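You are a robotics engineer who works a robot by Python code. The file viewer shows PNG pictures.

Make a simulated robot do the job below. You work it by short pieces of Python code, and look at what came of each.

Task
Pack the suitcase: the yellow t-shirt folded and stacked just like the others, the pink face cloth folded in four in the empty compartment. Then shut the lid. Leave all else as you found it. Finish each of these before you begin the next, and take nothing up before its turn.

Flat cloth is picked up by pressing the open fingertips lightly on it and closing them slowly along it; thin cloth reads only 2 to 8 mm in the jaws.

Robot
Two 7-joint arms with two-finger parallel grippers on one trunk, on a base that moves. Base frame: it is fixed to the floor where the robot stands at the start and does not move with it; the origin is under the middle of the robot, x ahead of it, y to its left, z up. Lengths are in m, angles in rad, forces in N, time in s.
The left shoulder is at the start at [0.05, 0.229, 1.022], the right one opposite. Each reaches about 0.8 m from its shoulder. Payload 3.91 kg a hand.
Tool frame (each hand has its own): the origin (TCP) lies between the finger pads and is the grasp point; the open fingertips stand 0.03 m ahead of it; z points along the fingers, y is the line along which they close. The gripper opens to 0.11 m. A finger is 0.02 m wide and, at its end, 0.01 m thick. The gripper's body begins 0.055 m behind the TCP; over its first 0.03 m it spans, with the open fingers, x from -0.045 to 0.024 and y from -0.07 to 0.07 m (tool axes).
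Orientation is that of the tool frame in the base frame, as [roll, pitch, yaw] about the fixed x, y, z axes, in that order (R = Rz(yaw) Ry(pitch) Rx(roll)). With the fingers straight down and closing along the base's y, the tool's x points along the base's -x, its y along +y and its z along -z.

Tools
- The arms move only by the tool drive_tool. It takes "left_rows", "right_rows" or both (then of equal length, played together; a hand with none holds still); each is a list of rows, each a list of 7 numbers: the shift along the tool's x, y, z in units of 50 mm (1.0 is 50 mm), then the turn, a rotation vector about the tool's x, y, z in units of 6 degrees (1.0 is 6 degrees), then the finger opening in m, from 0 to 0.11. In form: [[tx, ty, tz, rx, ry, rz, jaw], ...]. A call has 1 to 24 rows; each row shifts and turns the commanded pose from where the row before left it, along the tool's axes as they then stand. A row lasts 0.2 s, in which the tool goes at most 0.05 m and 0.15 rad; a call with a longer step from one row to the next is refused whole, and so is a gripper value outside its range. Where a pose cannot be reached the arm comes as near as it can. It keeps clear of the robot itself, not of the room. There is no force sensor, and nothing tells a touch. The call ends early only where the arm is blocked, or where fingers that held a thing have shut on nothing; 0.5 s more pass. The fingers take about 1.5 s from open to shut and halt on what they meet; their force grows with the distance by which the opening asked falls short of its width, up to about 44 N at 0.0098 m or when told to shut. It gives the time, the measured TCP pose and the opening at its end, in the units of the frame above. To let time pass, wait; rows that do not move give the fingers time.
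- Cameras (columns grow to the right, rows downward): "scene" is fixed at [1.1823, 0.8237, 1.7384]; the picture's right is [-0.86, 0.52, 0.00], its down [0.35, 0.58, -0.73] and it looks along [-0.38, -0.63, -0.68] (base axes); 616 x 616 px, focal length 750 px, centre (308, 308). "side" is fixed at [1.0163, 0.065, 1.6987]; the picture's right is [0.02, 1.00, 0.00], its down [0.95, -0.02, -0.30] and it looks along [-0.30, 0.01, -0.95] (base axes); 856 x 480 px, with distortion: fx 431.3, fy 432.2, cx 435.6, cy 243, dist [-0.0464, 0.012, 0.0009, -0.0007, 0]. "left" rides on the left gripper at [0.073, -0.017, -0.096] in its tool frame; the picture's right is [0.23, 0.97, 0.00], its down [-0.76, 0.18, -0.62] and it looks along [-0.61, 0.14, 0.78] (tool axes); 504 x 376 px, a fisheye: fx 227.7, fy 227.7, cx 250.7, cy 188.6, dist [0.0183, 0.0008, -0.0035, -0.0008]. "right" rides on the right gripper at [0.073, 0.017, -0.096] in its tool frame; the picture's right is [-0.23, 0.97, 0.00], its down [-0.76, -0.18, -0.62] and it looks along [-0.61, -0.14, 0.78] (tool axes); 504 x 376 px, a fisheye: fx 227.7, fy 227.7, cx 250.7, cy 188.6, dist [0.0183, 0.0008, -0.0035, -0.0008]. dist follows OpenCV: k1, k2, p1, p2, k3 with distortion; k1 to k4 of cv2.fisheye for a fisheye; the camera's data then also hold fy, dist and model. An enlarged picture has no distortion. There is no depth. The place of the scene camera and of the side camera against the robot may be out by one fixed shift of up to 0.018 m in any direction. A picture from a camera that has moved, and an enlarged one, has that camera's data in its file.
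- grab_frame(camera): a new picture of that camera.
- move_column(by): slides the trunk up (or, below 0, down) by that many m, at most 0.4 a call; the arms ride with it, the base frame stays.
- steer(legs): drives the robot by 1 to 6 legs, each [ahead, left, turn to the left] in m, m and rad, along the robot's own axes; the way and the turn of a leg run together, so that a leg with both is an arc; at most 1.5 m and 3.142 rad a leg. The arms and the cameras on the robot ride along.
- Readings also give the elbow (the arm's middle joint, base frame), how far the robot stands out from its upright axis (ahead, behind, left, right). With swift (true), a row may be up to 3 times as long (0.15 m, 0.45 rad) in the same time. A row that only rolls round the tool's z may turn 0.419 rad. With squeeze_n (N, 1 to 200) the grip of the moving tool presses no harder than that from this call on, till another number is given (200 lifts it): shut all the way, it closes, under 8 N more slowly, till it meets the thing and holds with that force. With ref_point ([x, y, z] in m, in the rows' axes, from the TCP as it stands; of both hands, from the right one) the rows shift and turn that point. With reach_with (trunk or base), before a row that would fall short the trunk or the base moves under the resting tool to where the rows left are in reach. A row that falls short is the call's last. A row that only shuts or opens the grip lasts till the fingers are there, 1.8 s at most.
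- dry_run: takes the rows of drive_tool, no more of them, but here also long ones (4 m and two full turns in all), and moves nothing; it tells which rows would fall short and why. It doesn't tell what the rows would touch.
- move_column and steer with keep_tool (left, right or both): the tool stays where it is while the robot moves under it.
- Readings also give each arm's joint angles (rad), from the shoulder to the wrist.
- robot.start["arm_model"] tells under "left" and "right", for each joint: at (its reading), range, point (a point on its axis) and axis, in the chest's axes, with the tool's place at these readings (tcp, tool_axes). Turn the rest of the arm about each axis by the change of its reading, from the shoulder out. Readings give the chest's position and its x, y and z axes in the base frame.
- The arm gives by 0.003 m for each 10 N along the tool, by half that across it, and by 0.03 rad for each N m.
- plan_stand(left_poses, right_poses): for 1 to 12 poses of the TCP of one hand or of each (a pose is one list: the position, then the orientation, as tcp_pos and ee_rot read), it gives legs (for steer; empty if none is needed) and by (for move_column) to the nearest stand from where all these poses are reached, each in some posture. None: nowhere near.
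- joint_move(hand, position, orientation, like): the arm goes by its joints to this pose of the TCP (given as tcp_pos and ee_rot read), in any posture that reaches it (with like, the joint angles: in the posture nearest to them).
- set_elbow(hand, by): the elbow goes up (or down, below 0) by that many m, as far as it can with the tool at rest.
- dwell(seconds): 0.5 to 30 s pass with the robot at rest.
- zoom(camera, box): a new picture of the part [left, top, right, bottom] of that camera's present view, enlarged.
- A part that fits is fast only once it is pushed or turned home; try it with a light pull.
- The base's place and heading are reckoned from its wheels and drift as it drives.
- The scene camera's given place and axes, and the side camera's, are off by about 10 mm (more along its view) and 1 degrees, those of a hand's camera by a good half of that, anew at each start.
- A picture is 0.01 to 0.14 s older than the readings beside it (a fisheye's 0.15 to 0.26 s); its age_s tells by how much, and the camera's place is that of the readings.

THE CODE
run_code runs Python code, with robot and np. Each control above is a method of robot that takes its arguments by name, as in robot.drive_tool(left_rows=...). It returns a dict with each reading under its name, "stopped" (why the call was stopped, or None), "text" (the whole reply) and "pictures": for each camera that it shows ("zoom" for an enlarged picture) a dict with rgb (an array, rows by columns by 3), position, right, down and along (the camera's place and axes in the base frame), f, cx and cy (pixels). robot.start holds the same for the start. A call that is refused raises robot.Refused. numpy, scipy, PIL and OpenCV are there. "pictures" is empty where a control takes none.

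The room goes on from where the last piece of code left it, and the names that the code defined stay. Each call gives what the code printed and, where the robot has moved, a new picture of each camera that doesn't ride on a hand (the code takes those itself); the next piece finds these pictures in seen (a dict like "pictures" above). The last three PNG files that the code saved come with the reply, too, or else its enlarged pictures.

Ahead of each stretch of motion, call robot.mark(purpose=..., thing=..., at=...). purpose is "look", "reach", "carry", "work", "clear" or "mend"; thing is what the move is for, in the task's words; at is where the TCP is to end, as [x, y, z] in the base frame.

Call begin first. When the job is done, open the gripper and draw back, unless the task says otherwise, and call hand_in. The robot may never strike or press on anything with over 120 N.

Request:
begin()

```text
The code runs in /workdir/runs/start0.
t: 0.0
left_tcp_pos: [0.4547, 0.3189, 1.0163]
left_ee_rot: [-3.14, 0.002, -3.14]
left_finger_gap: 0.1101
left_joint angles: [2.36, 0.93, -2.082, 1.6, -1.122, 1.707, -2.557]
left_elbow: [0.1969, 0.467, 1.1561]
right_tcp_pos: [0.4064, -0.0704, 0.9431]
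right_ee_rot: [-3.14, -0.005, -3.14]
right_finger_gap: 0.1101
right_joint angles: [1.808, 0.485, -1.492, 1.815, -1.314, 1.703, -1.787]
right_elbow: [0.325, -0.3561, 1.09]
trunk travel left (down, up): [-0.242, 0.261]
robot x, y, heading: [-0.0028, -0.0021, -0.002]
stands out: [0.5, 0.3, 0.54, 0.41]
chest position: [0.0, 0.0, 1.0215]
chest axes: [[1.0, 0.0, 0.0], [0.0, 1.0, 0.0], [0.0, 0.0, 1.0]]
at 0 s; pictures: scene, side
```

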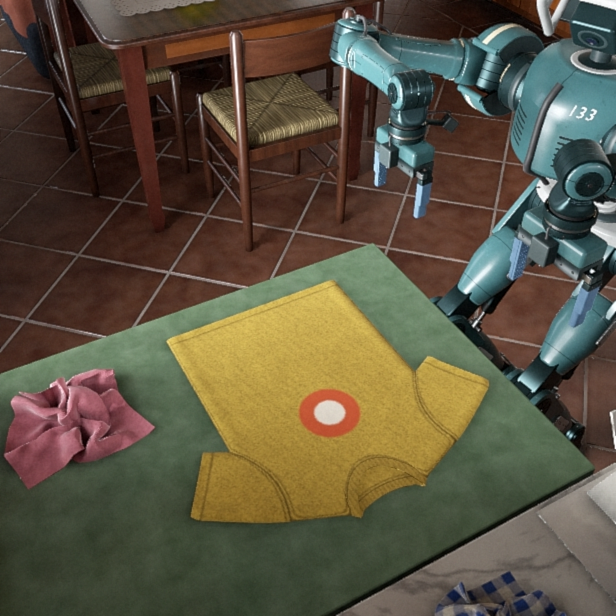

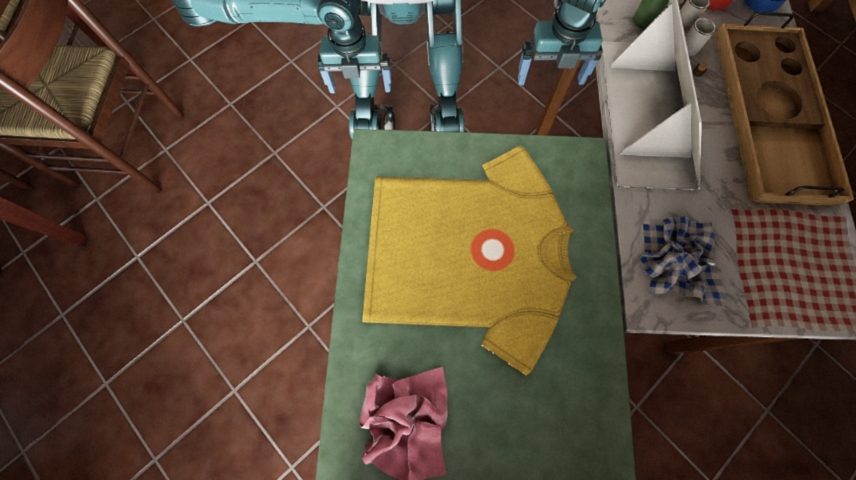

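```python
from PIL import Image
import json, cv2
print(robot.start.keys())
def save(p,name):
    Image.fromarray(np.asarray(p['rgb']).astype(np.uint8)).save(name)
for c in ['left','right']:
    r=robot.grab_frame(camera=c)
    p=r['pictures'][c]
    print(c,{k:v for k,v in p.items() if k!='rgb'})
    Image.fromarray(np.asarray(p['rgb']).astype(np.uint8)).resize((1008,752),Image.LANCZOS).save(c+'.png')
for c in ['scene','side']:
    p=robot.start['pictures'][c]
    print(c,{k:v for k,v in p.items() if k!='rgb'})
print(robot.start['arm_model'])
print(robot.start['text'])
print([m for m in dir(robot) if not m.startswith('_')])
```

```text
dict_keys(['stopped', 'text', 't', 'left_tcp_pos', 'left_ee_rot', 'left_finger_gap', 'left_joint angles', 'left_elbow', 'right_tcp_pos', 'right_ee_rot', 'right_finger_gap', 'right_joint angles', 'right_elbow', 'trunk travel left (down, up)', 'robot x, y, heading', 'stands out', 'chest position', 'chest axes', 'pictures', 'arm_model'])
left {'position': array([0.3814, 0.3024, 1.1119]), 'right': array([-0.2293,  0.9733, -0.0023]), 'down': array([0.7604, 0.1806, 0.624 ]), 'along': array([ 0.6077,  0.1413, -0.7815]), 'f': 227.7, 'cx': 250.7, 'cy': 188.6, 'fy': 227.7, 'dist': array([ 0.0183,  0.0008, -0.0035, -0.0008]), 'model': 'fisheye', 'age_s': 0.199}
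right {'position': array([ 0.3344, -0.0534,  1.0397]), 'right': array([ 0.2244,  0.9745, -0.0034]), 'down': array([ 0.766 , -0.1743,  0.6188]), 'along': array([ 0.6025, -0.1415, -0.7855]), 'f': 227.7, 'cx': 250.7, 'cy': 188.6, 'fy': 227.7, 'dist': array([ 0.0183,  0.0008, -0.0035, -0.0008]), 'model': 'fisheye', 'age_s': 0.187}
scene {'position': array([1.1823, 0.8237, 1.7384]), 'right': array([-0.8571,  0.5152,  0.    ]), 'down': array([ 0.3498,  0.582 , -0.7341]), 'along': array([-0.3782, -0.6292, -0.679 ]), 'f': 750.0, 'cx': 308.0, 'cy': 308.0, 'age_s': 0.027}
side {'position': array([1.0163, 0.065 , 1.6987]), 'right': array([0.021 , 0.9998, 0.    ]), 'down': array([ 0.9543, -0.0201, -0.298 ]), 'along': array([-0.298 ,  0.0063, -0.9546]), 'f': 431.3, 'cx': 435.6, 'cy': 243.0, 'fy': 432.2, 'dist': array([-0.0464,  0.012 ,  0.0009, -0.0007,  0.    ]), 'model': 'radial', 'age_s': 0.027}
{'left': {'at': [2.36003, 0.93044, -2.08218, 1.60134, -1.1226, 1.70763, -2.55743], 'range': [[-1.15192, 2.96706], [-0.40143, 2.56563], [-2.56563, 2.56563], [0.03491, 2.51327], [-2.86234, 2.86234], [-2.00713, 2.00713], [-3.00197, 3.00197]], 'point': [[0.05, 0.1646, 0.0], [0.05, 0.229, 0.0], [0.0891, 0.3036, 0.0394], [0.1973, 0.4672, 0.1345], [0.2856, 0.4305, 0.1564], [0.4542, 0.3193, 0.1847], [0.4543, 0.3192, 0.1297]], 'axis': [[0.0, -1.0, 0.0], [-0.7098, 0.0, 0.7044], [-0.4209, -0.8019, -0.4241], [0.3426, 0.2924, -0.8928], [-0.8267, 0.5453, -0.1387], [0.5507, 0.8347, -0.0007], [-0.0016, 0.0019, 1.0]], 'slides': [False, False, False, False, False, False, False], 'tcp': [0.4545, 0.3189, -0.0053], 'tool_axes': [[-1.0, -0.001, -0.0016], [-0.001, 1.0, -0.0019], [0.0016, -0.0019, -1.0]]}, 'right': {'at': [1.80764, 0.48485, -1.49243, 1.81602, -1.31423, 1.70362, -1.78687], 'range': [[-1.15192, 2.96706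], [-0.40143, 2.56563], [-2.56563, 2.56563], [0.03491, 2.51327], [-2.86234, 2.86234], [-2.00713, 2.00713], [-3.00197, 3.00197]], 'point': [[0.05, -0.1646, 0.0], [0.05, -0.229, 0.0], [0.13, -0.2724, 0.0193], [0.3253, -0.3559, 0.068], [0.3644, -0.2676, 0.0854], [0.4076, -0.07, 0.1117], [0.4072, -0.0701, 0.0567]], 'axis': [[0.0, -1.0, 0.0], [0.2346, 0.0, -0.9721], [0.86, -0.4662, 0.2075], [-0.2693, -0.0692, 0.9606], [0.2117, 0.9688, 0.1292], [-0.9771, 0.2127, 0.0055], [-0.0061, -0.002, -1.0]], 'slides': [False, False, False, False, False, False, False], 'tcp': [0.4064, -0.0704, -0.0783], 'tool_axes': [[-1.0, -0.0016, 0.0061], [-0.0016, 1.0, -0.002], [-0.0061, -0.002, -1.0]]}}
t: 0.0
left_tcp_pos: [0.4547, 0.3189, 1.0163]
left_ee_rot: [-3.14, 0.002, -3.14]
left_finger_gap: 0.1101
left_joint angles: [2.36, 0.93, -2.082, 1.6, -1.122, 1.707, -2.557]
left_elbow: [0.1969, 0.467, 1.1561]
right_tcp_pos: [0.4064, -0.0704, 0.9431]
right_ee_rot: [-3.14, -0.005, -3.14]
right_finger_gap: 0.1101
right_joint angles: [1.808, 0.485, -1.492, 1.815, -1.314, 1.703, -1.787]
right_elbow: [0.325, -0.3561, 1.09]
trunk travel left (down, up): [-0.242, 0.261]
robot x, y, heading: [-0.0028, -0.0021, -0.002]
stands out: [0.5, 0.3, 0.54, 0.41]
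chest position: [0.0, 0.0, 1.0215]
chest axes: [[1.0, 0.0, 0.0], [0.0, 1.0, 0.0], [0.0, 0.0, 1.0]]
['Refused', 'start']
at 0 s; pictures: left.png, right.png
```

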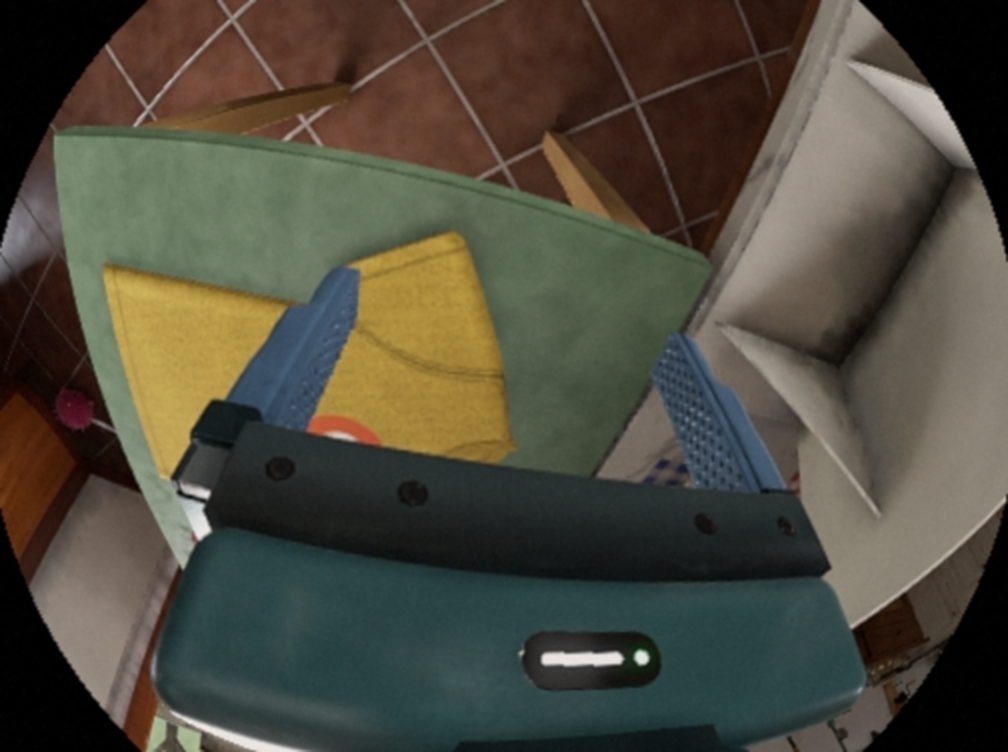

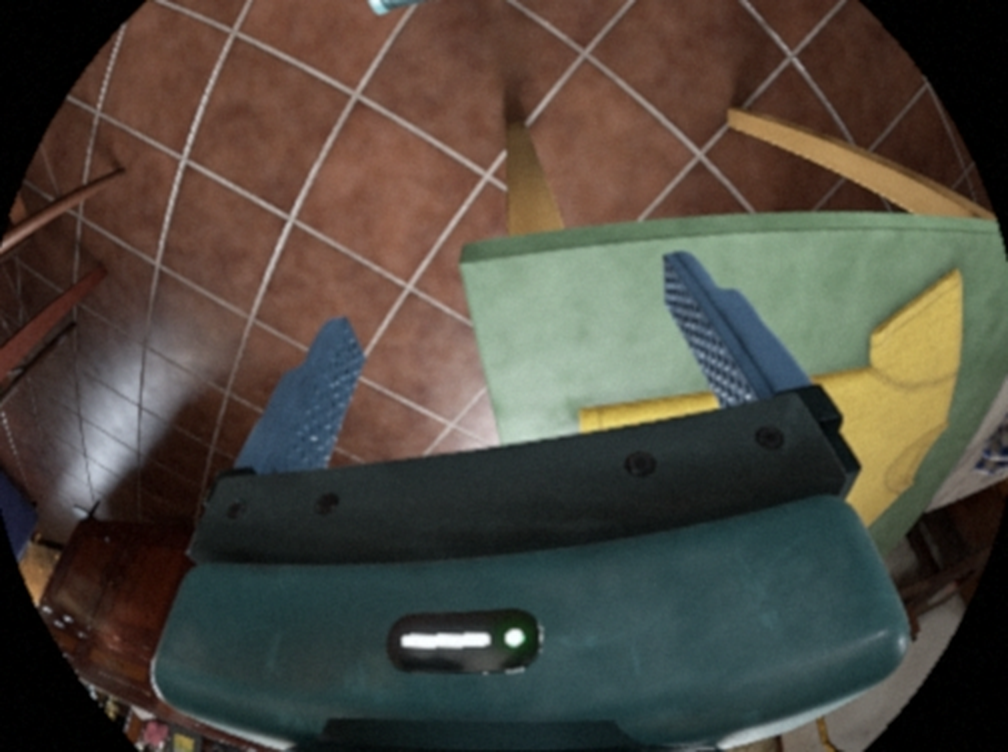

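```python
def zoom(c,box,name):
    r=robot.zoom(camera=c,box=box)
    p=r['pictures']['zoom']
    save(p,name)
    print(name,p['rgb'].shape,{k:v for k,v in p.items() if k!='rgb'})
    return p
zoom('left',[0,190,150,376],'z1.png')
zoom('right',[0,240,150,376],'z2.png')
zoom('right',[370,220,504,376],'z3.png')
```

```text
z1.png (504, 504, 3) {'position': array([0.3814, 0.3024, 1.1119]), 'right': array([-0.2293,  0.9733, -0.0023]), 'down': array([0.7604, 0.1806, 0.624 ]), 'along': array([ 0.6077,  0.1413, -0.7815]), 'f': 235.8, 'cx': 505.4, 'cy': -1.8, 'age_s': 0.199}
z2.png (504, 504, 3) {'position': array([ 0.3344, -0.0534,  1.0397]), 'right': array([ 0.2244,  0.9745, -0.0034]), 'down': array([ 0.766 , -0.1743,  0.6188]), 'along': array([ 0.6025, -0.1415, -0.7855]), 'f': 265.3, 'cx': 568.8, 'cy': -65.2, 'age_s': 0.187}
z3.png (504, 504, 3) {'position': array([ 0.3344, -0.0534,  1.0397]), 'right': array([ 0.2244,  0.9745, -0.0034]), 'down': array([ 0.766 , -0.1743,  0.6188]), 'along': array([ 0.6025, -0.1415, -0.7855]), 'f': 253.0, 'cx': -38.7, 'cy': -38.7, 'age_s': 0.187}
at 0 s; pictures: z1.png, z2.png, z3.png
```

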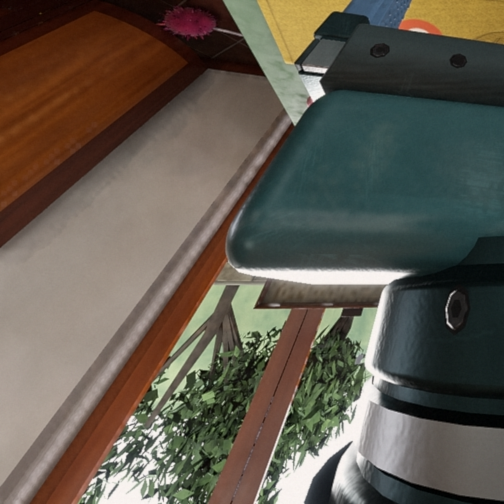

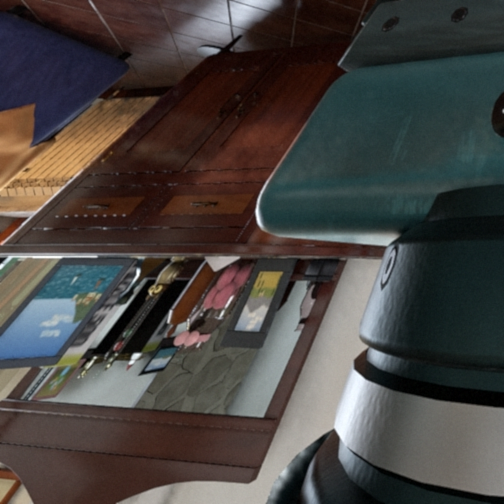

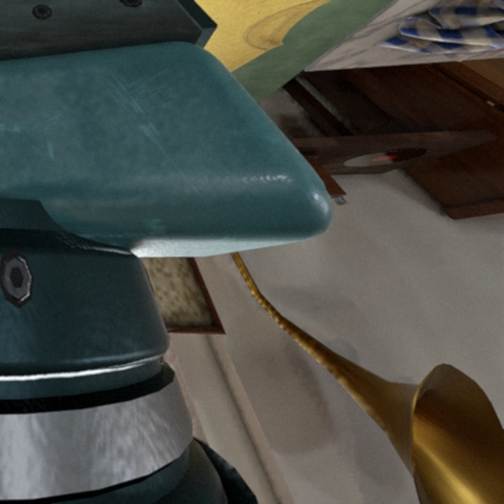

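```python
def ray(p,uv):
    uv=np.asarray(uv,float).reshape(-1,2)
    fx=p['f'];fy=p.get('fy',fx)
    K=np.array([[fx,0,p['cx']],[0,fy,p['cy']],[0,0,1.]])
    m=p.get('model')
    if m=='fisheye':
        x=(uv[:,0]-p['cx'])/fx;y=(uv[:,1]-p['cy'])/fy
        td=np.hypot(x,y);th=td.copy();k=p['dist']
        for i in range(20):
            th=td/(1+k[0]*th**2+k[1]*th**4+k[2]*th**6+k[3]*th**8)
        s=np.sin(th)/np.maximum(td,1e-9)
        d=np.c_[x*s,y*s,np.cos(th)]
    elif m=='radial':
        n=cv2.undistortPoints(uv.reshape(-1,1,2),K,np.asarray(p['dist'],float)).reshape(-1,2)
        d=np.c_[n,np.ones(len(n))]
    else:
        d=np.c_[(uv[:,0]-p['cx'])/fx,(uv[:,1]-p['cy'])/fy,np.ones(len(uv))]
    R=np.array([p['right'],p['down'],p['along']])
    d=d@R
    return d/np.linalg.norm(d,axis=1,keepdims=True)
def onz(p,uv,z):
    d=ray(p,uv);o=np.asarray(p['position'])
    t=(z-o[2])/d[:,2]
    return o+d*t[:,None]
def proj(p,P):
    P=np.asarray(P,float).reshape(-1,3)
    R=np.array([p['right'],p['down'],p['along']])
    c=(P-p['position'])@R.T
    fx=p['f'];fy=p.get('fy',fx);m=p.get('model')
    if m=='fisheye':
        r=np.hypot(c[:,0],c[:,1]);th=np.arctan2(r,c[:,2]);k=p['dist']
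        td=th*(1+k[0]*th**2+k[1]*th**4+k[2]*th**6+k[3]*th**8)
        s=td/np.maximum(r,1e-9)
        return np.c_[p['cx']+fx*c[:,0]*s,p['cy']+fy*c[:,1]*s]
    x=c[:,0]/c[:,2];y=c[:,1]/c[:,2]
    if m=='radial':
        k1,k2,p1,p2,k3=p['dist'];r2=x*x+y*y
        g=1+k1*r2+k2*r2**2+k3*r2**3
        x,y=x*g+2*p1*x*y+p2*(r2+2*x*x),y*g+p1*(r2+2*y*y)+2*p2*x*y
    return np.c_[p['cx']+fx*x,p['cy']+fy*y]
def tri(obs):
    A=np.zeros((3,3));b=np.zeros(3);L=[]
    for p,uv in obs:
        d=ray(p,uv)[0];o=np.asarray(p['position']);M=np.eye(3)-np.outer(d,d)
        A+=M;b+=M@o;L.append((M,o))
    X=np.linalg.solve(A,b)
    return X,[round(float(np.linalg.norm(M@(X-o))),4) for M,o in L]
np.set_printoptions(precision=4,suppress=True,linewidth=160)
SC=robot.start['pictures']['scene'];SD=robot.start['pictures']['side']
L0=robot.grab_frame(camera='left')['pictures']['left'];R0=robot.grab_frame(camera='right')['pictures']['right']
pts={'dot':((329,412),(492.5,249.5)),'hemN':((334,281),(376,178)),'hemF':((167,341),(363,322)),'tabR':((372,243),(354,130)),'tabL':((594,470),(607,138)),'slN1':((489,380),(521,146)),'slF1':((192,519),(527,376))}
for k,(a,b) in pts.items(): print(k,tri([(SC,a),(SD,b)]))
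print('hand',tri([(L0,(52.5,133)),(R0,(290,205))]),tri([(L0,(229,116.5)),(R0,(480,134.5))]))
zs=zoom('side',[340,120,620,400],'z1.png')
zs2=zoom('side',[320,340,460,480],'z2.png')
zs3=zoom('scene',[150,240,510,600],'z3.png')
```

```text
dot (array([0.7605, 0.1916, 0.8144]), [0.0031, 0.0031])
hemN (array([ 0.5932, -0.0588,  0.8282]), [0.0022, 0.0022])
hemF (array([ 0.9136, -0.0811,  0.8188]), [0.0079, 0.0079])
tabR (array([ 0.4725, -0.1112,  0.8339]), [0.0015, 0.0015])
tabL (array([0.4851, 0.4828, 0.8084]), [0.0015, 0.0015])
slN1 (array([0.5091, 0.2736, 0.8195]), [0.0024, 0.0024])
slF1 (array([1.0221, 0.2471, 0.8006]), [0.0043, 0.0043])
hand (array([ 0.5814, -0.0491,  0.7859]), [0.006, 0.006]) (array([0.4996, 0.2986, 0.7952]), [0.0039, 0.0039])
z1.png (479, 856, 3) {'position': array([1.0163, 0.065 , 1.6987]), 'right': array([0.021 , 0.9998, 0.    ]), 'down': array([ 0.9543, -0.0201, -0.298 ]), 'along': array([-0.298 ,  0.0063, -0.9546]), 'f': 729.7, 'cx': 351.1, 'cy': 210.5, 'age_s': 0.027}
z2.png (479, 856, 3) {'position': array([1.0163, 0.065 , 1.6987]), 'right': array([0.021 , 0.9998, 0.    ]), 'down': array([ 0.9543, -0.0201, -0.298 ]), 'along': array([-0.298 ,  0.0063, -0.9546]), 'f': 1446.3, 'cx': 582.9, 'cy': -325.5, 'age_s': 0.027}
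z3.png (616, 616, 3) {'position': array([1.1823, 0.8237, 1.7384]), 'right': array([-0.8571,  0.5152,  0.    ]), 'down': array([ 0.3498,  0.582 , -0.7341]), 'along': array([-0.3782, -0.6292, -0.679 ]), 'f': 1283.4, 'cx': 270.4, 'cy': 116.4, 'age_s': 0.027}
at 0 s; pictures: z1.png, z2.png, z3.png
```

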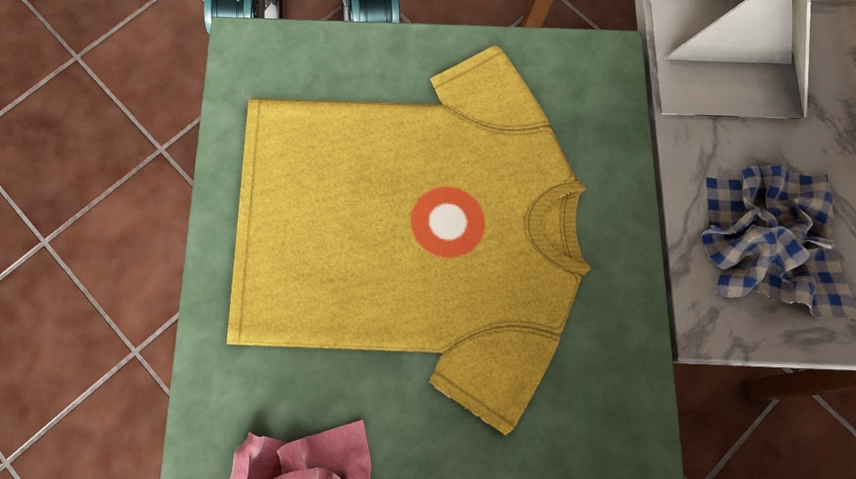

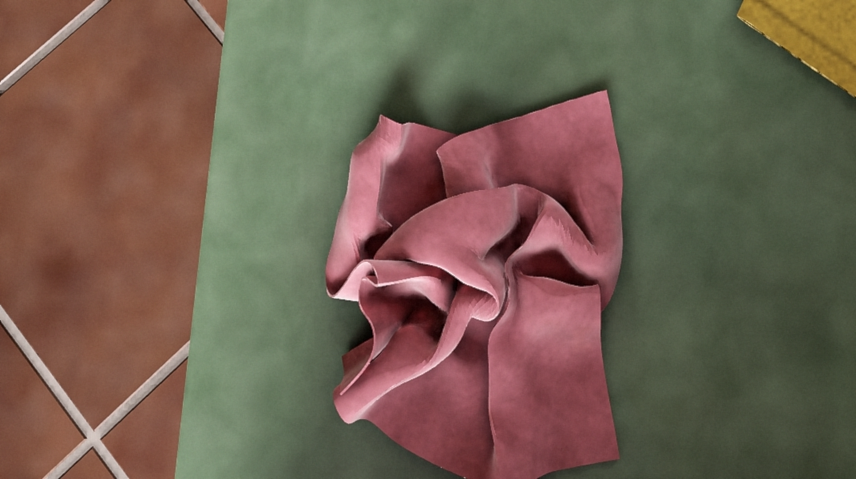

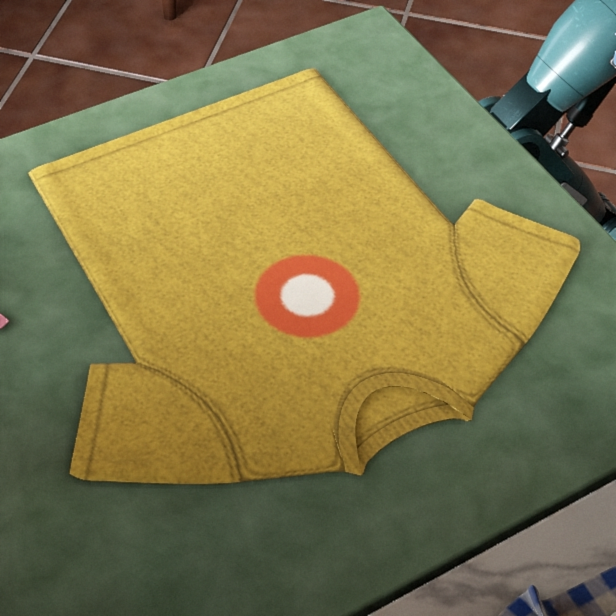

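```python
def ortho(p,z,x0,x1,y0,y1,res=0.004,grid=0.1,rot=False):
    # image: up = +x, left = +y  (rot: up=+y, right=+x)
    if rot:
        xs=np.arange(x0,x1,res);ys=np.arange(y1,y0,-res);X,Y=np.meshgrid(xs,ys)
    else:
        xs=np.arange(x1,x0,-res);ys=np.arange(y1,y0,-res);Y,X=np.meshgrid(ys,xs)
    P=np.c_[X.ravel(),Y.ravel(),np.full(X.size,z)]
    uv=proj(p,P)
    c=(P-p['position'])@np.asarray(p['along'])
    if p.get('model')!='fisheye':
        cc=(P-p['position']);cc=c/np.linalg.norm(cc,axis=1)
        uv[cc<0.55]=-10
    im=cv2.remap(np.asarray(p['rgb']).astype(np.uint8),uv[:,0].reshape(X.shape).astype(np.float32),uv[:,1].reshape(X.shape).astype(np.float32),cv2.INTER_CUBIC)
    im=np.ascontiguousarray(im)
    if grid:
        ov=im.copy()
        for gx in np.arange(np.ceil(x0/grid-1e-6)*grid,x1,grid):
            if rot:
                c=int(round((gx-x0)/res));cv2.line(ov,(c,0),(c,im.shape[0]),(0,255,255),1);cv2.putText(im,'%.2f'%gx,(c+2,12),0,0.4,(255,255,255),1);cv2.putText(ov,'%.2f'%gx,(c+2,12),0,0.4,(255,255,255),1)
            else:
                r=int(round((x1-gx)/res));cv2.line(ov,(0,r),(im.shape[1],r),(0,255,255),1);cv2.putText(im,'x%.2f'%gx,(2,r-2),0,0.4,(255,255,255),1);cv2.putText(ov,'x%.2f'%gx,(2,r-2),0,0.4,(255,255,255),1)
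        for gy in np.arange(np.ceil(y0/grid-1e-6)*grid,y1,grid):
            r=int(round((y1-gy)/res))
            if rot:
                cv2.line(ov,(0,r),(im.shape[1],r),(0,255,255),1);cv2.putText(im,'%.2f'%gy,(2,r-2),0,0.4,(255,255,255),1);cv2.putText(ov,'%.2f'%gy,(2,r-2),0,0.4,(255,255,255),1)
            else:
                cv2.line(ov,(r,0),(r,im.shape[0]),(0,255,255),1);cv2.putText(im,'%.2f'%gy,(r+2,12),0,0.4,(255,255,255),1);cv2.putText(ov,'%.2f'%gy,(r+2,12),0,0.4,(255,255,255),1)
        im=cv2.addWeighted(im,0.65,ov,0.35,0)
    return im
def sv(im,name): Image.fromarray(im).save(name)
sv(ortho(SC,0,-1.2,1.6,-2.4,0.6,0.003,0.2),'a.png')
sv(ortho(SD,0,-1.2,1.6,-2.2,0.8,0.003,0.2),'b.png')
sv(ortho(R0,0,-1.0,2.4,-2.4,0.8,0.004,0.2),'c.png')
```

```text
at 0 s; pictures: a.png, b.png, c.png
```

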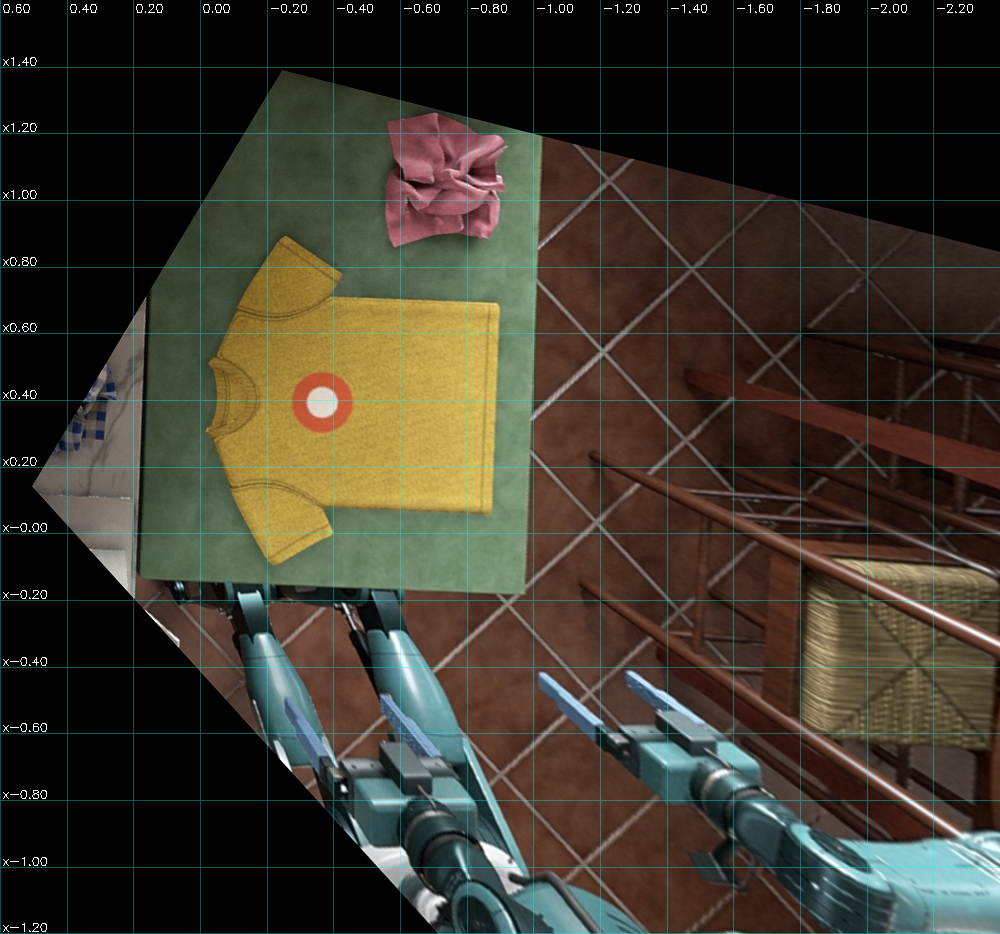

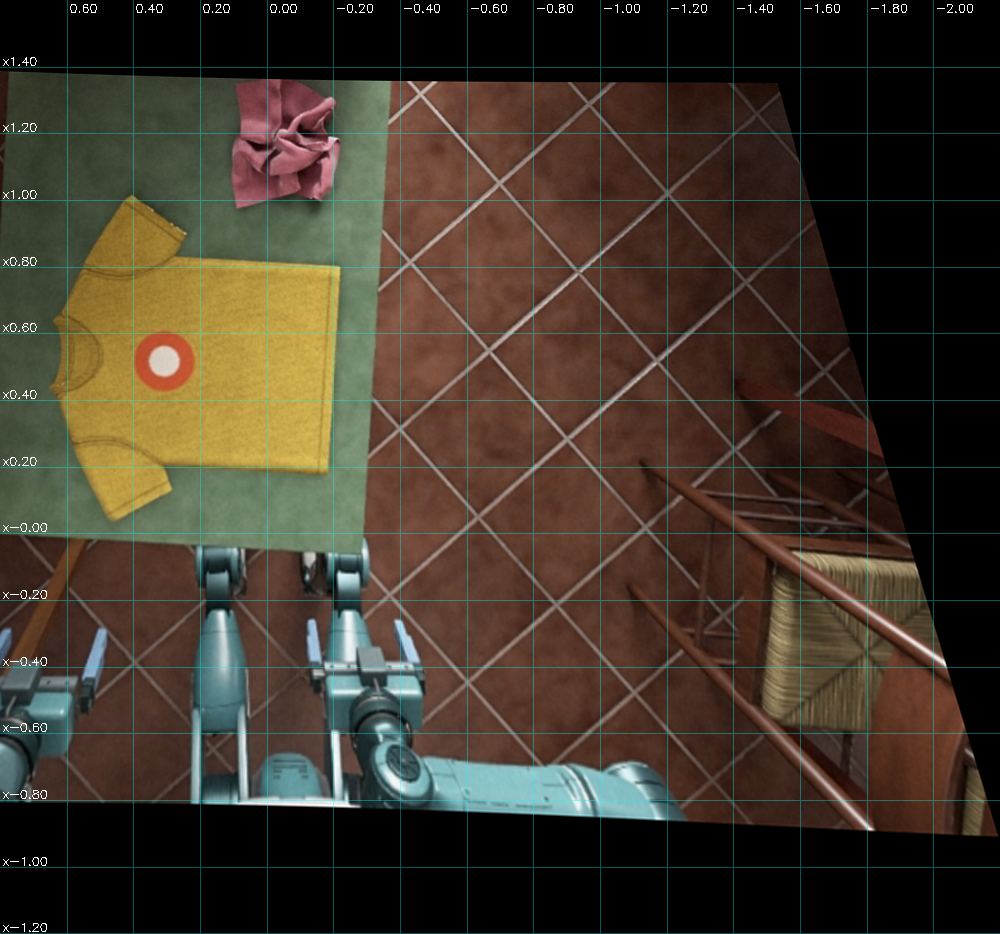

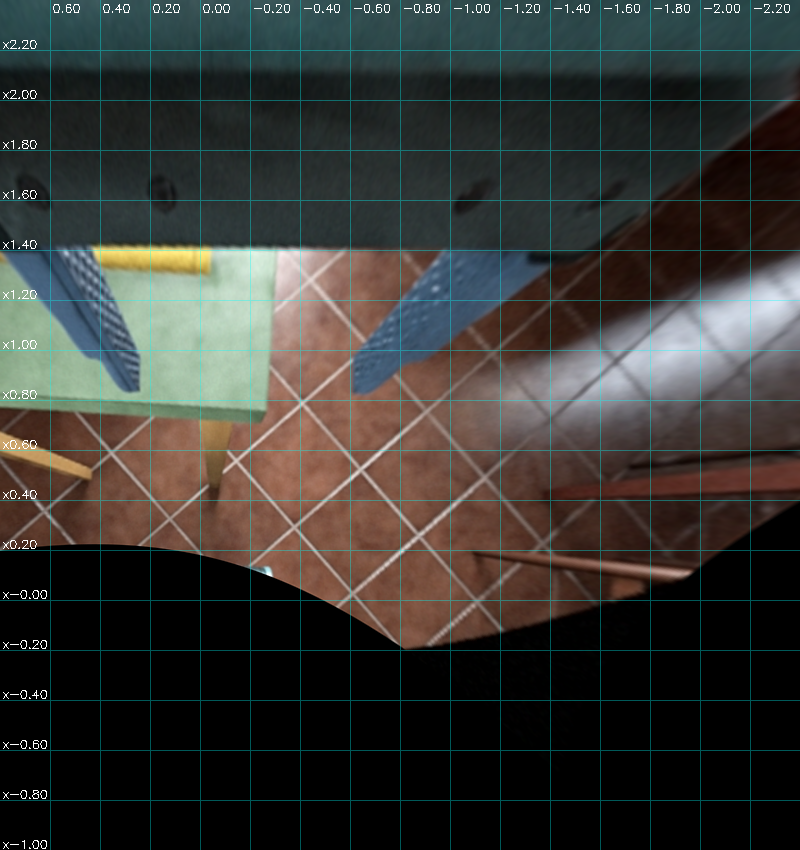

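```python
from scipy.spatial.transform import Rotation as Rot, Slerp
ST={'last':robot.start}
def upd(r):
    ST['last']=r; return r
def pose(h):
    r=ST['last']; return np.array(r[h+'_tcp_pos'],float),Rot.from_euler('xyz',r[h+'_ee_rot'])
def gap(h): return ST['last'][h+'_finger_gap']
def RD(yaw=0,tilt=0,roll=0):
    # fingers down, hand facing heading yaw(deg); tilt>0: fingertips swing ahead; roll>0: fingertips swing to the left
    return Rot.from_euler('z',yaw,degrees=True)*Rot.from_euler('y',-tilt,degrees=True)*Rot.from_euler('x',roll,degrees=True)*Rot.from_matrix(np.diag([-1,1,-1.]))
def rows_from(p,R,seq):
    rows=[]
    for (q,Q,j) in seq:
        t=R.inv().apply(np.asarray(q)-p)/0.05; w=(R.inv()*Q).as_rotvec()/np.radians(6)
        rows.append([float(x) for x in t]+[float(x) for x in w]+[float(np.clip(j,0,0.11))]); p=np.asarray(q,float);R=Q
    return rows
def nsteps(p,R,q,Q,v=0.045,w=0.14):
    return max(1,int(np.ceil(max(np.linalg.norm(np.asarray(q)-p)/v,(R.inv()*Q).magnitude()/w)-1e-9)))
def line(p,R,j0,q,Q,j1,n):
    s=Slerp([0,1],Rot.concatenate([R,Q]))
    return [(p+(np.asarray(q)-p)*(i/n),s(i/n),j0+(j1-j0)*i/n) for i in range(1,n+1)]
def show(r):
    print('t',r['t'],'stopped',r['stopped'],'base',r['robot x, y, heading'],'trunk',r['trunk travel left (down, up)'])
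    for h in['left','right']: print(' ',h,r[h+'_tcp_pos'],r[h+'_ee_rot'],'gap',r[h+'_finger_gap'],'elb',r[h+'_elbow'],'q',r[h+'_joint angles'])
def grab(c): return robot.grab_frame(camera=c)['pictures'][c]
def big(p,name,flip=True,s=2):
    im=np.asarray(p['rgb']).astype(np.uint8)
    if flip: im=im[::-1,::-1]
    Image.fromarray(np.ascontiguousarray(im)).resize((im.shape[1]*s,im.shape[0]*s),Image.LANCZOS).save(name)
p,R=pose('right')
q=np.array([0.42,-0.16,1.15]);Q=RD(0,38)
rows=rows_from(p,R,line(p,R,.11,q,Q,.11,nsteps(p,R,q,Q)))
d=robot.dry_run(right_rows=rows);print(d['text'])
```

```text
every row is in reach
at 0 s; pictures: scene, side
```

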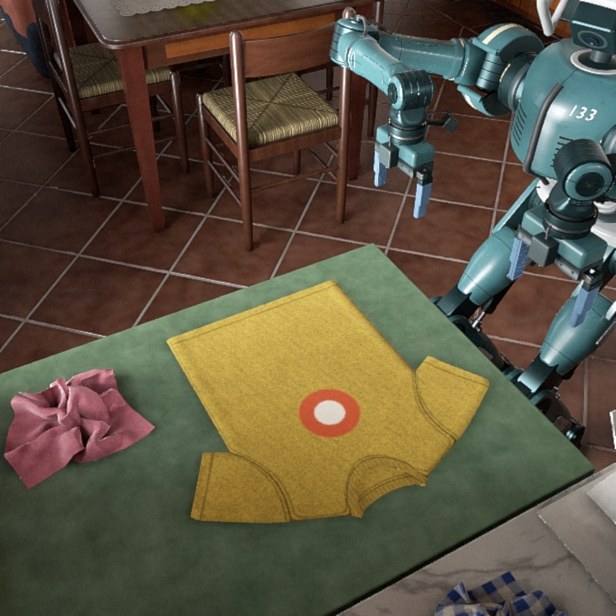

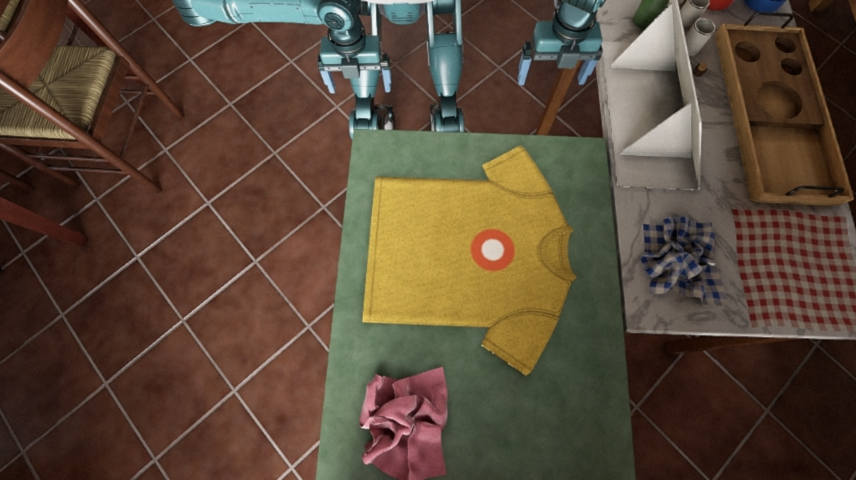

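```python
def zz(c,box): return robot.zoom(camera=c,box=box)['pictures']['zoom']
CAL0={'state':robot.start,'scR':zz('scene',[340,120,460,240]),'scL':zz('scene',[490,215,610,335]),'sdR':zz('side',[290,30,430,110]),'sdL':zz('side',[490,20,630,100])}
robot.mark(purpose='look',thing='suitcase',at=q.tolist())
r=upd(robot.drive_tool(right_rows=rows));show(r)
R1=grab('right');big(R1,'a.png')
```

```text
t 1.9 stopped None base [-0.0028, -0.0021, -0.002] trunk [-0.242, 0.261]
  left [0.4547, 0.3189, 1.0162] [-3.14, 0.002, -3.14] gap 0.1101 elb [0.1969, 0.467, 1.1561] q [2.36, 0.932, -2.082, 1.602, -1.124, 1.705, -2.557]
  right [0.4203, -0.1601, 1.1503] [-3.141, 0.665, -3.142] gap 0.1101 elb [0.237, -0.4252, 1.174] q [2.234, 0.747, -1.365, 1.923, -1.501, 1.763, -1.957]
at 2 s; pictures: scene, side, a.png
```

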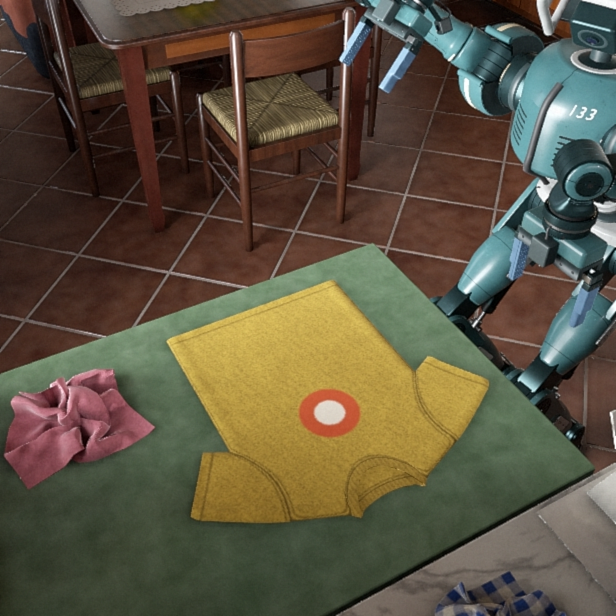

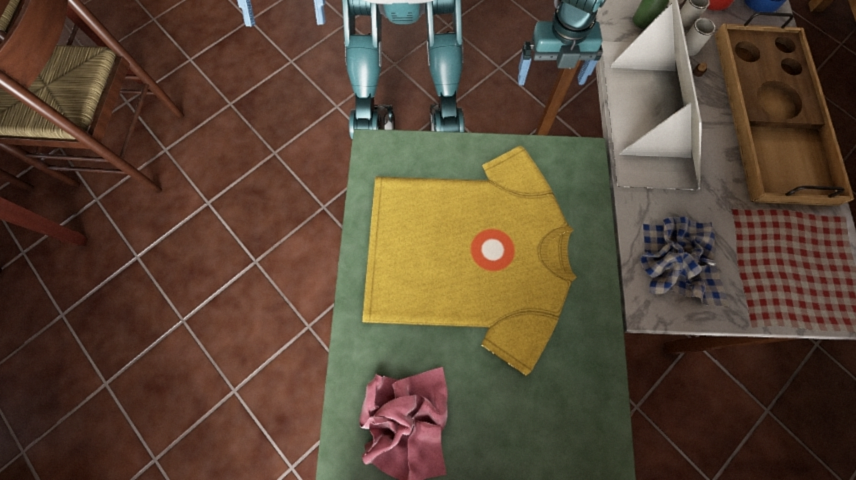

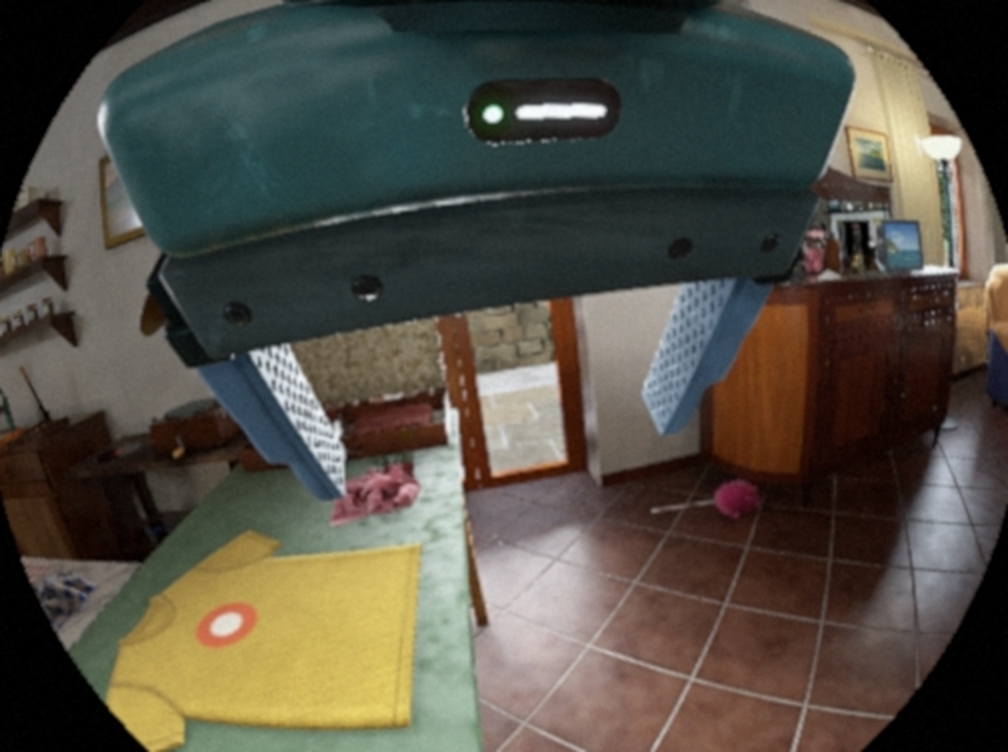

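```python
CAL1={'state':ST['last'],'scR':zz('scene',[320,0,440,120]),'sdR':zz('side',[220,0,360,80])}
Z1=zz('right',[255,120,405,240]);big(Z1,'a.png')
sv(ortho(R1,0.795,0.4,2.2,-0.4,0.7,0.002,0.1),'b.png')
sv(ortho(R1,0,0.4,3.4,-2.0,0.7,0.004,0.2),'c.png')
```

```text
at 2 s; pictures: a.png, b.png, c.png
```

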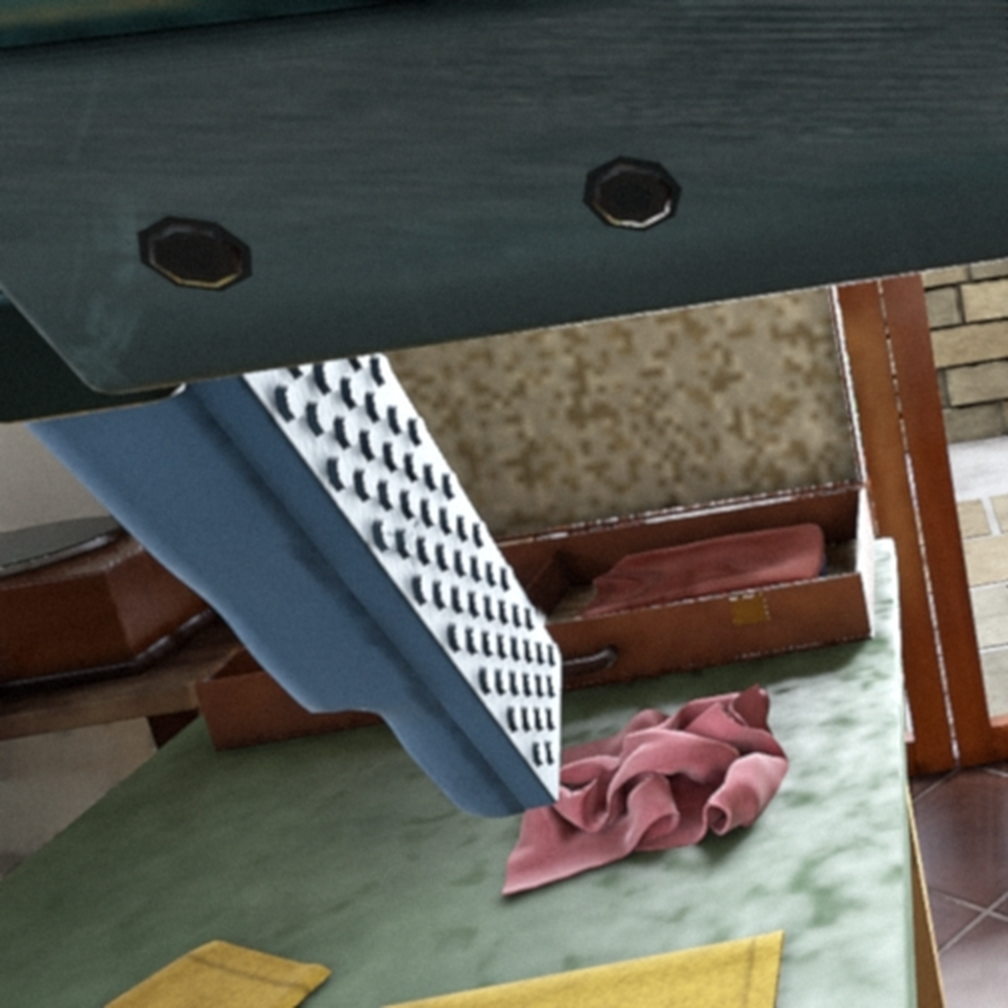

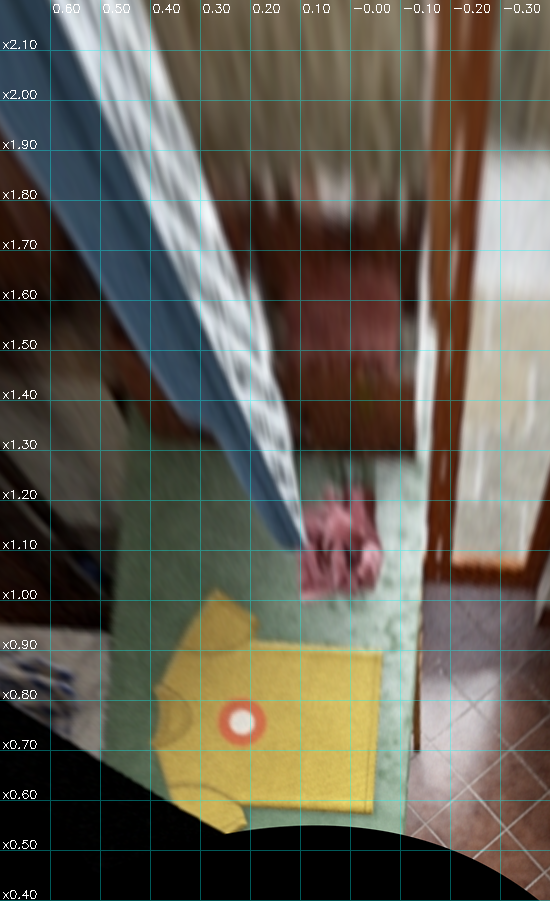

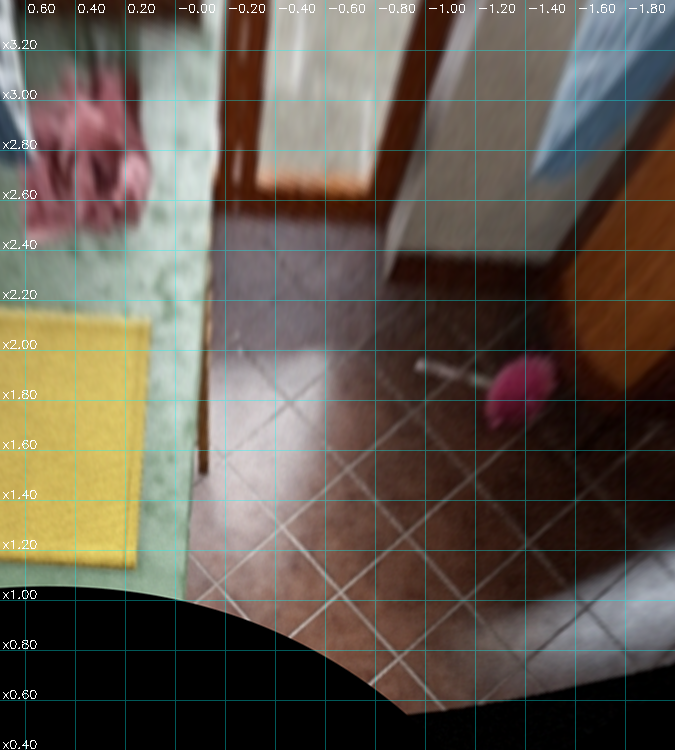

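```python
def leg_to(cur,tgt):
    x,y,h=cur;X,Y,H=tgt
    d=Rot.from_euler('z',-h).apply([X-x,Y-y,0])[:2];th=H-h
    if abs(th)>1e-4:
        V=np.array([[np.sin(th),-(1-np.cos(th))],[1-np.cos(th),np.sin(th)]])/th
        d=np.linalg.solve(V,d)
    return [float(d[0]),float(d[1]),float(th)]
cur=ST['last']['robot x, y, heading']
w1=[0.2,-0.53,0.0];w2=[0.78,-0.55,np.radians(45)]
legs=[leg_to(cur,w1),leg_to(w1,w2)];print(legs)
robot.mark(purpose='reach',thing='yellow t-shirt',at=[1.19,-0.366,1.15])
r=upd(robot.steer(legs=legs));show(r);print(r['text'][:300])
R2=grab('right');big(R2,'a.png');L2=grab('left');big(L2,'b.png')
```

```text
[[0.20332783239998628, -0.5276970240333253, 0.002], [0.5420204987677673, -0.2467266563646304, 0.7853981633974483]]
t 10.0 stopped None base [0.7701, -0.5449, 0.804] trunk [-0.242, 0.261]
  left [0.8569, -0.0009, 1.0163] [-3.14, 0.001, -2.339] gap 0.1101 elb [0.572, -0.0819, 1.1561] q [2.36, 0.93, -2.082, 1.602, -1.124, 1.707, -2.557]
  right [1.1771, -0.3591, 1.1502] [3.141, 0.664, -2.34] gap 0.1101 elb [1.2412, -0.674, 1.1739] q [2.234, 0.745, -1.365, 1.923, -1.499, 1.765, -1.957]
t: 10.0
left_tcp_pos: [0.8569, -0.0009, 1.0163]
left_ee_rot: [-3.14, 0.001, -2.339]
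left_finger_gap: 0.1101
left_joint angles: [2.36, 0.93, -2.082, 1.602, -1.124, 1.707, -2.557]
left_elbow: [0.572, -0.0819, 1.1561]
right_tcp_pos: [1.1771, -0.3591, 1.1502]
right_ee_rot: [3.141, 0.664, -2.34]
right_fi
at 10 s; pictures: scene, side, a.png, b.png
```

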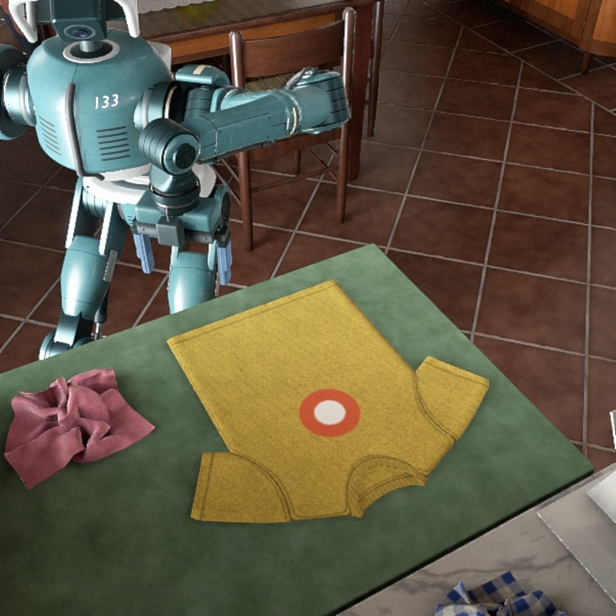

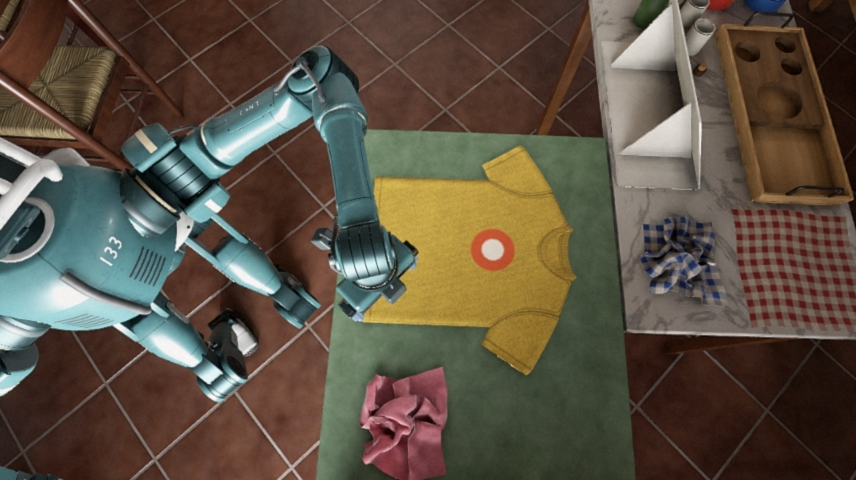

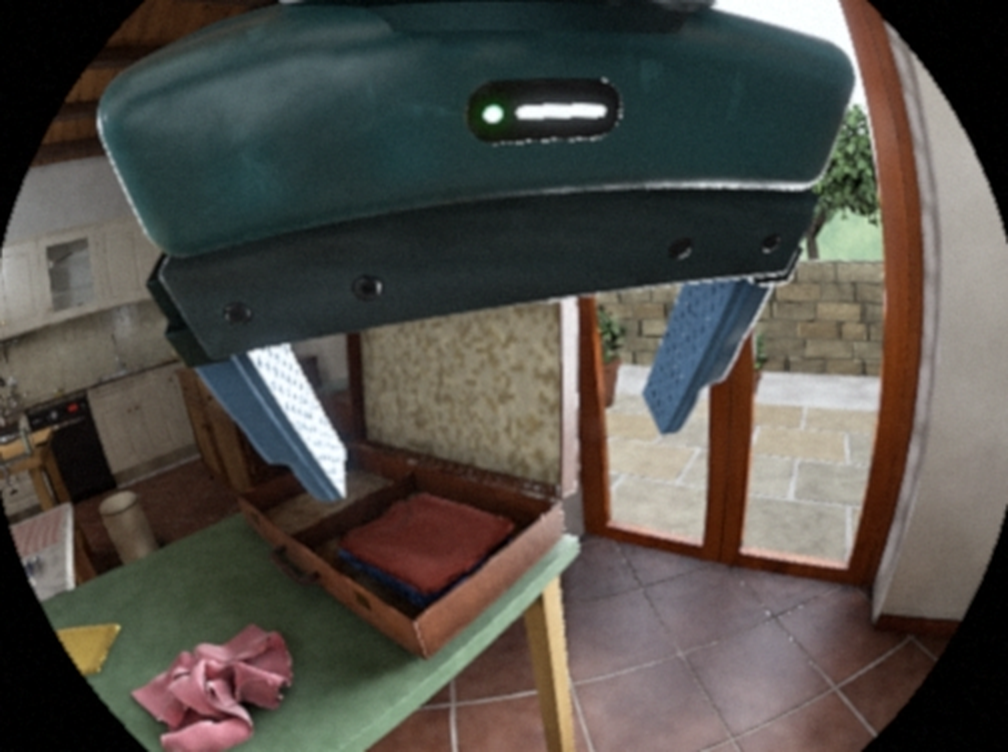

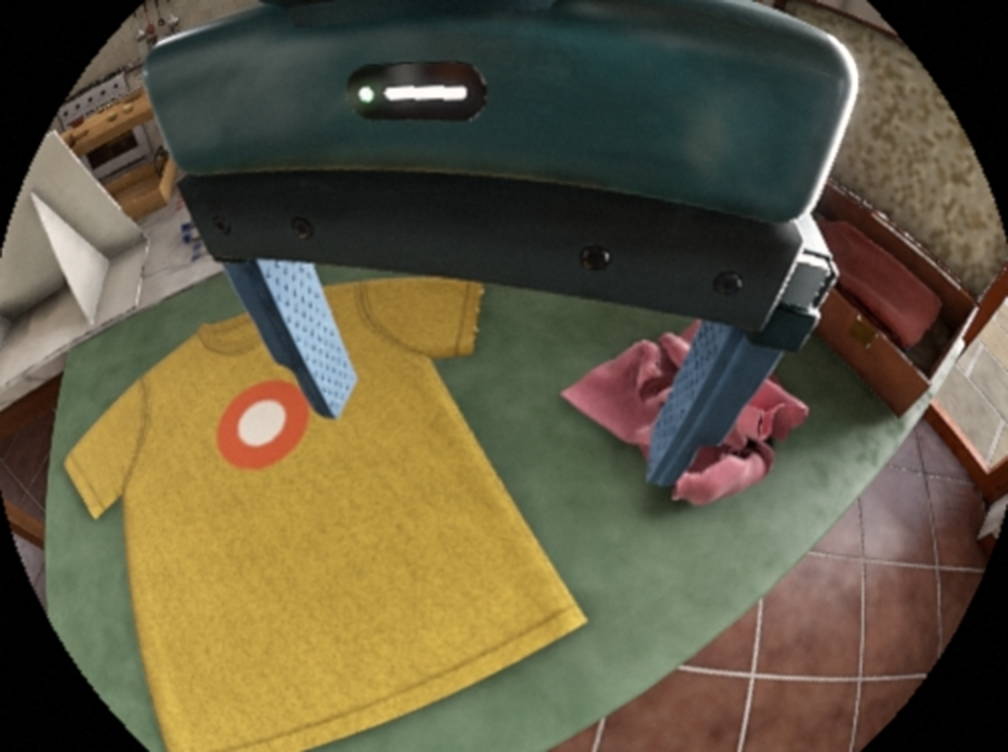

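```python
CAL2={'state':ST['last'],'scL':zz('scene',[120,170,260,310]),'sdL':zz('side',[310,230,450,340])}
Z2=zz('right',[205,40,395,190]);big(Z2,'a.png')
Z3=zz('right',[240,60,345,140]);big(Z3,'b.png')
sv(ortho(Z3,0.84,1.25,1.7,-0.2,0.3,0.0005,0.05,rot=True),'c.png')
```

```text
at 10 s; pictures: a.png, b.png, c.png
```

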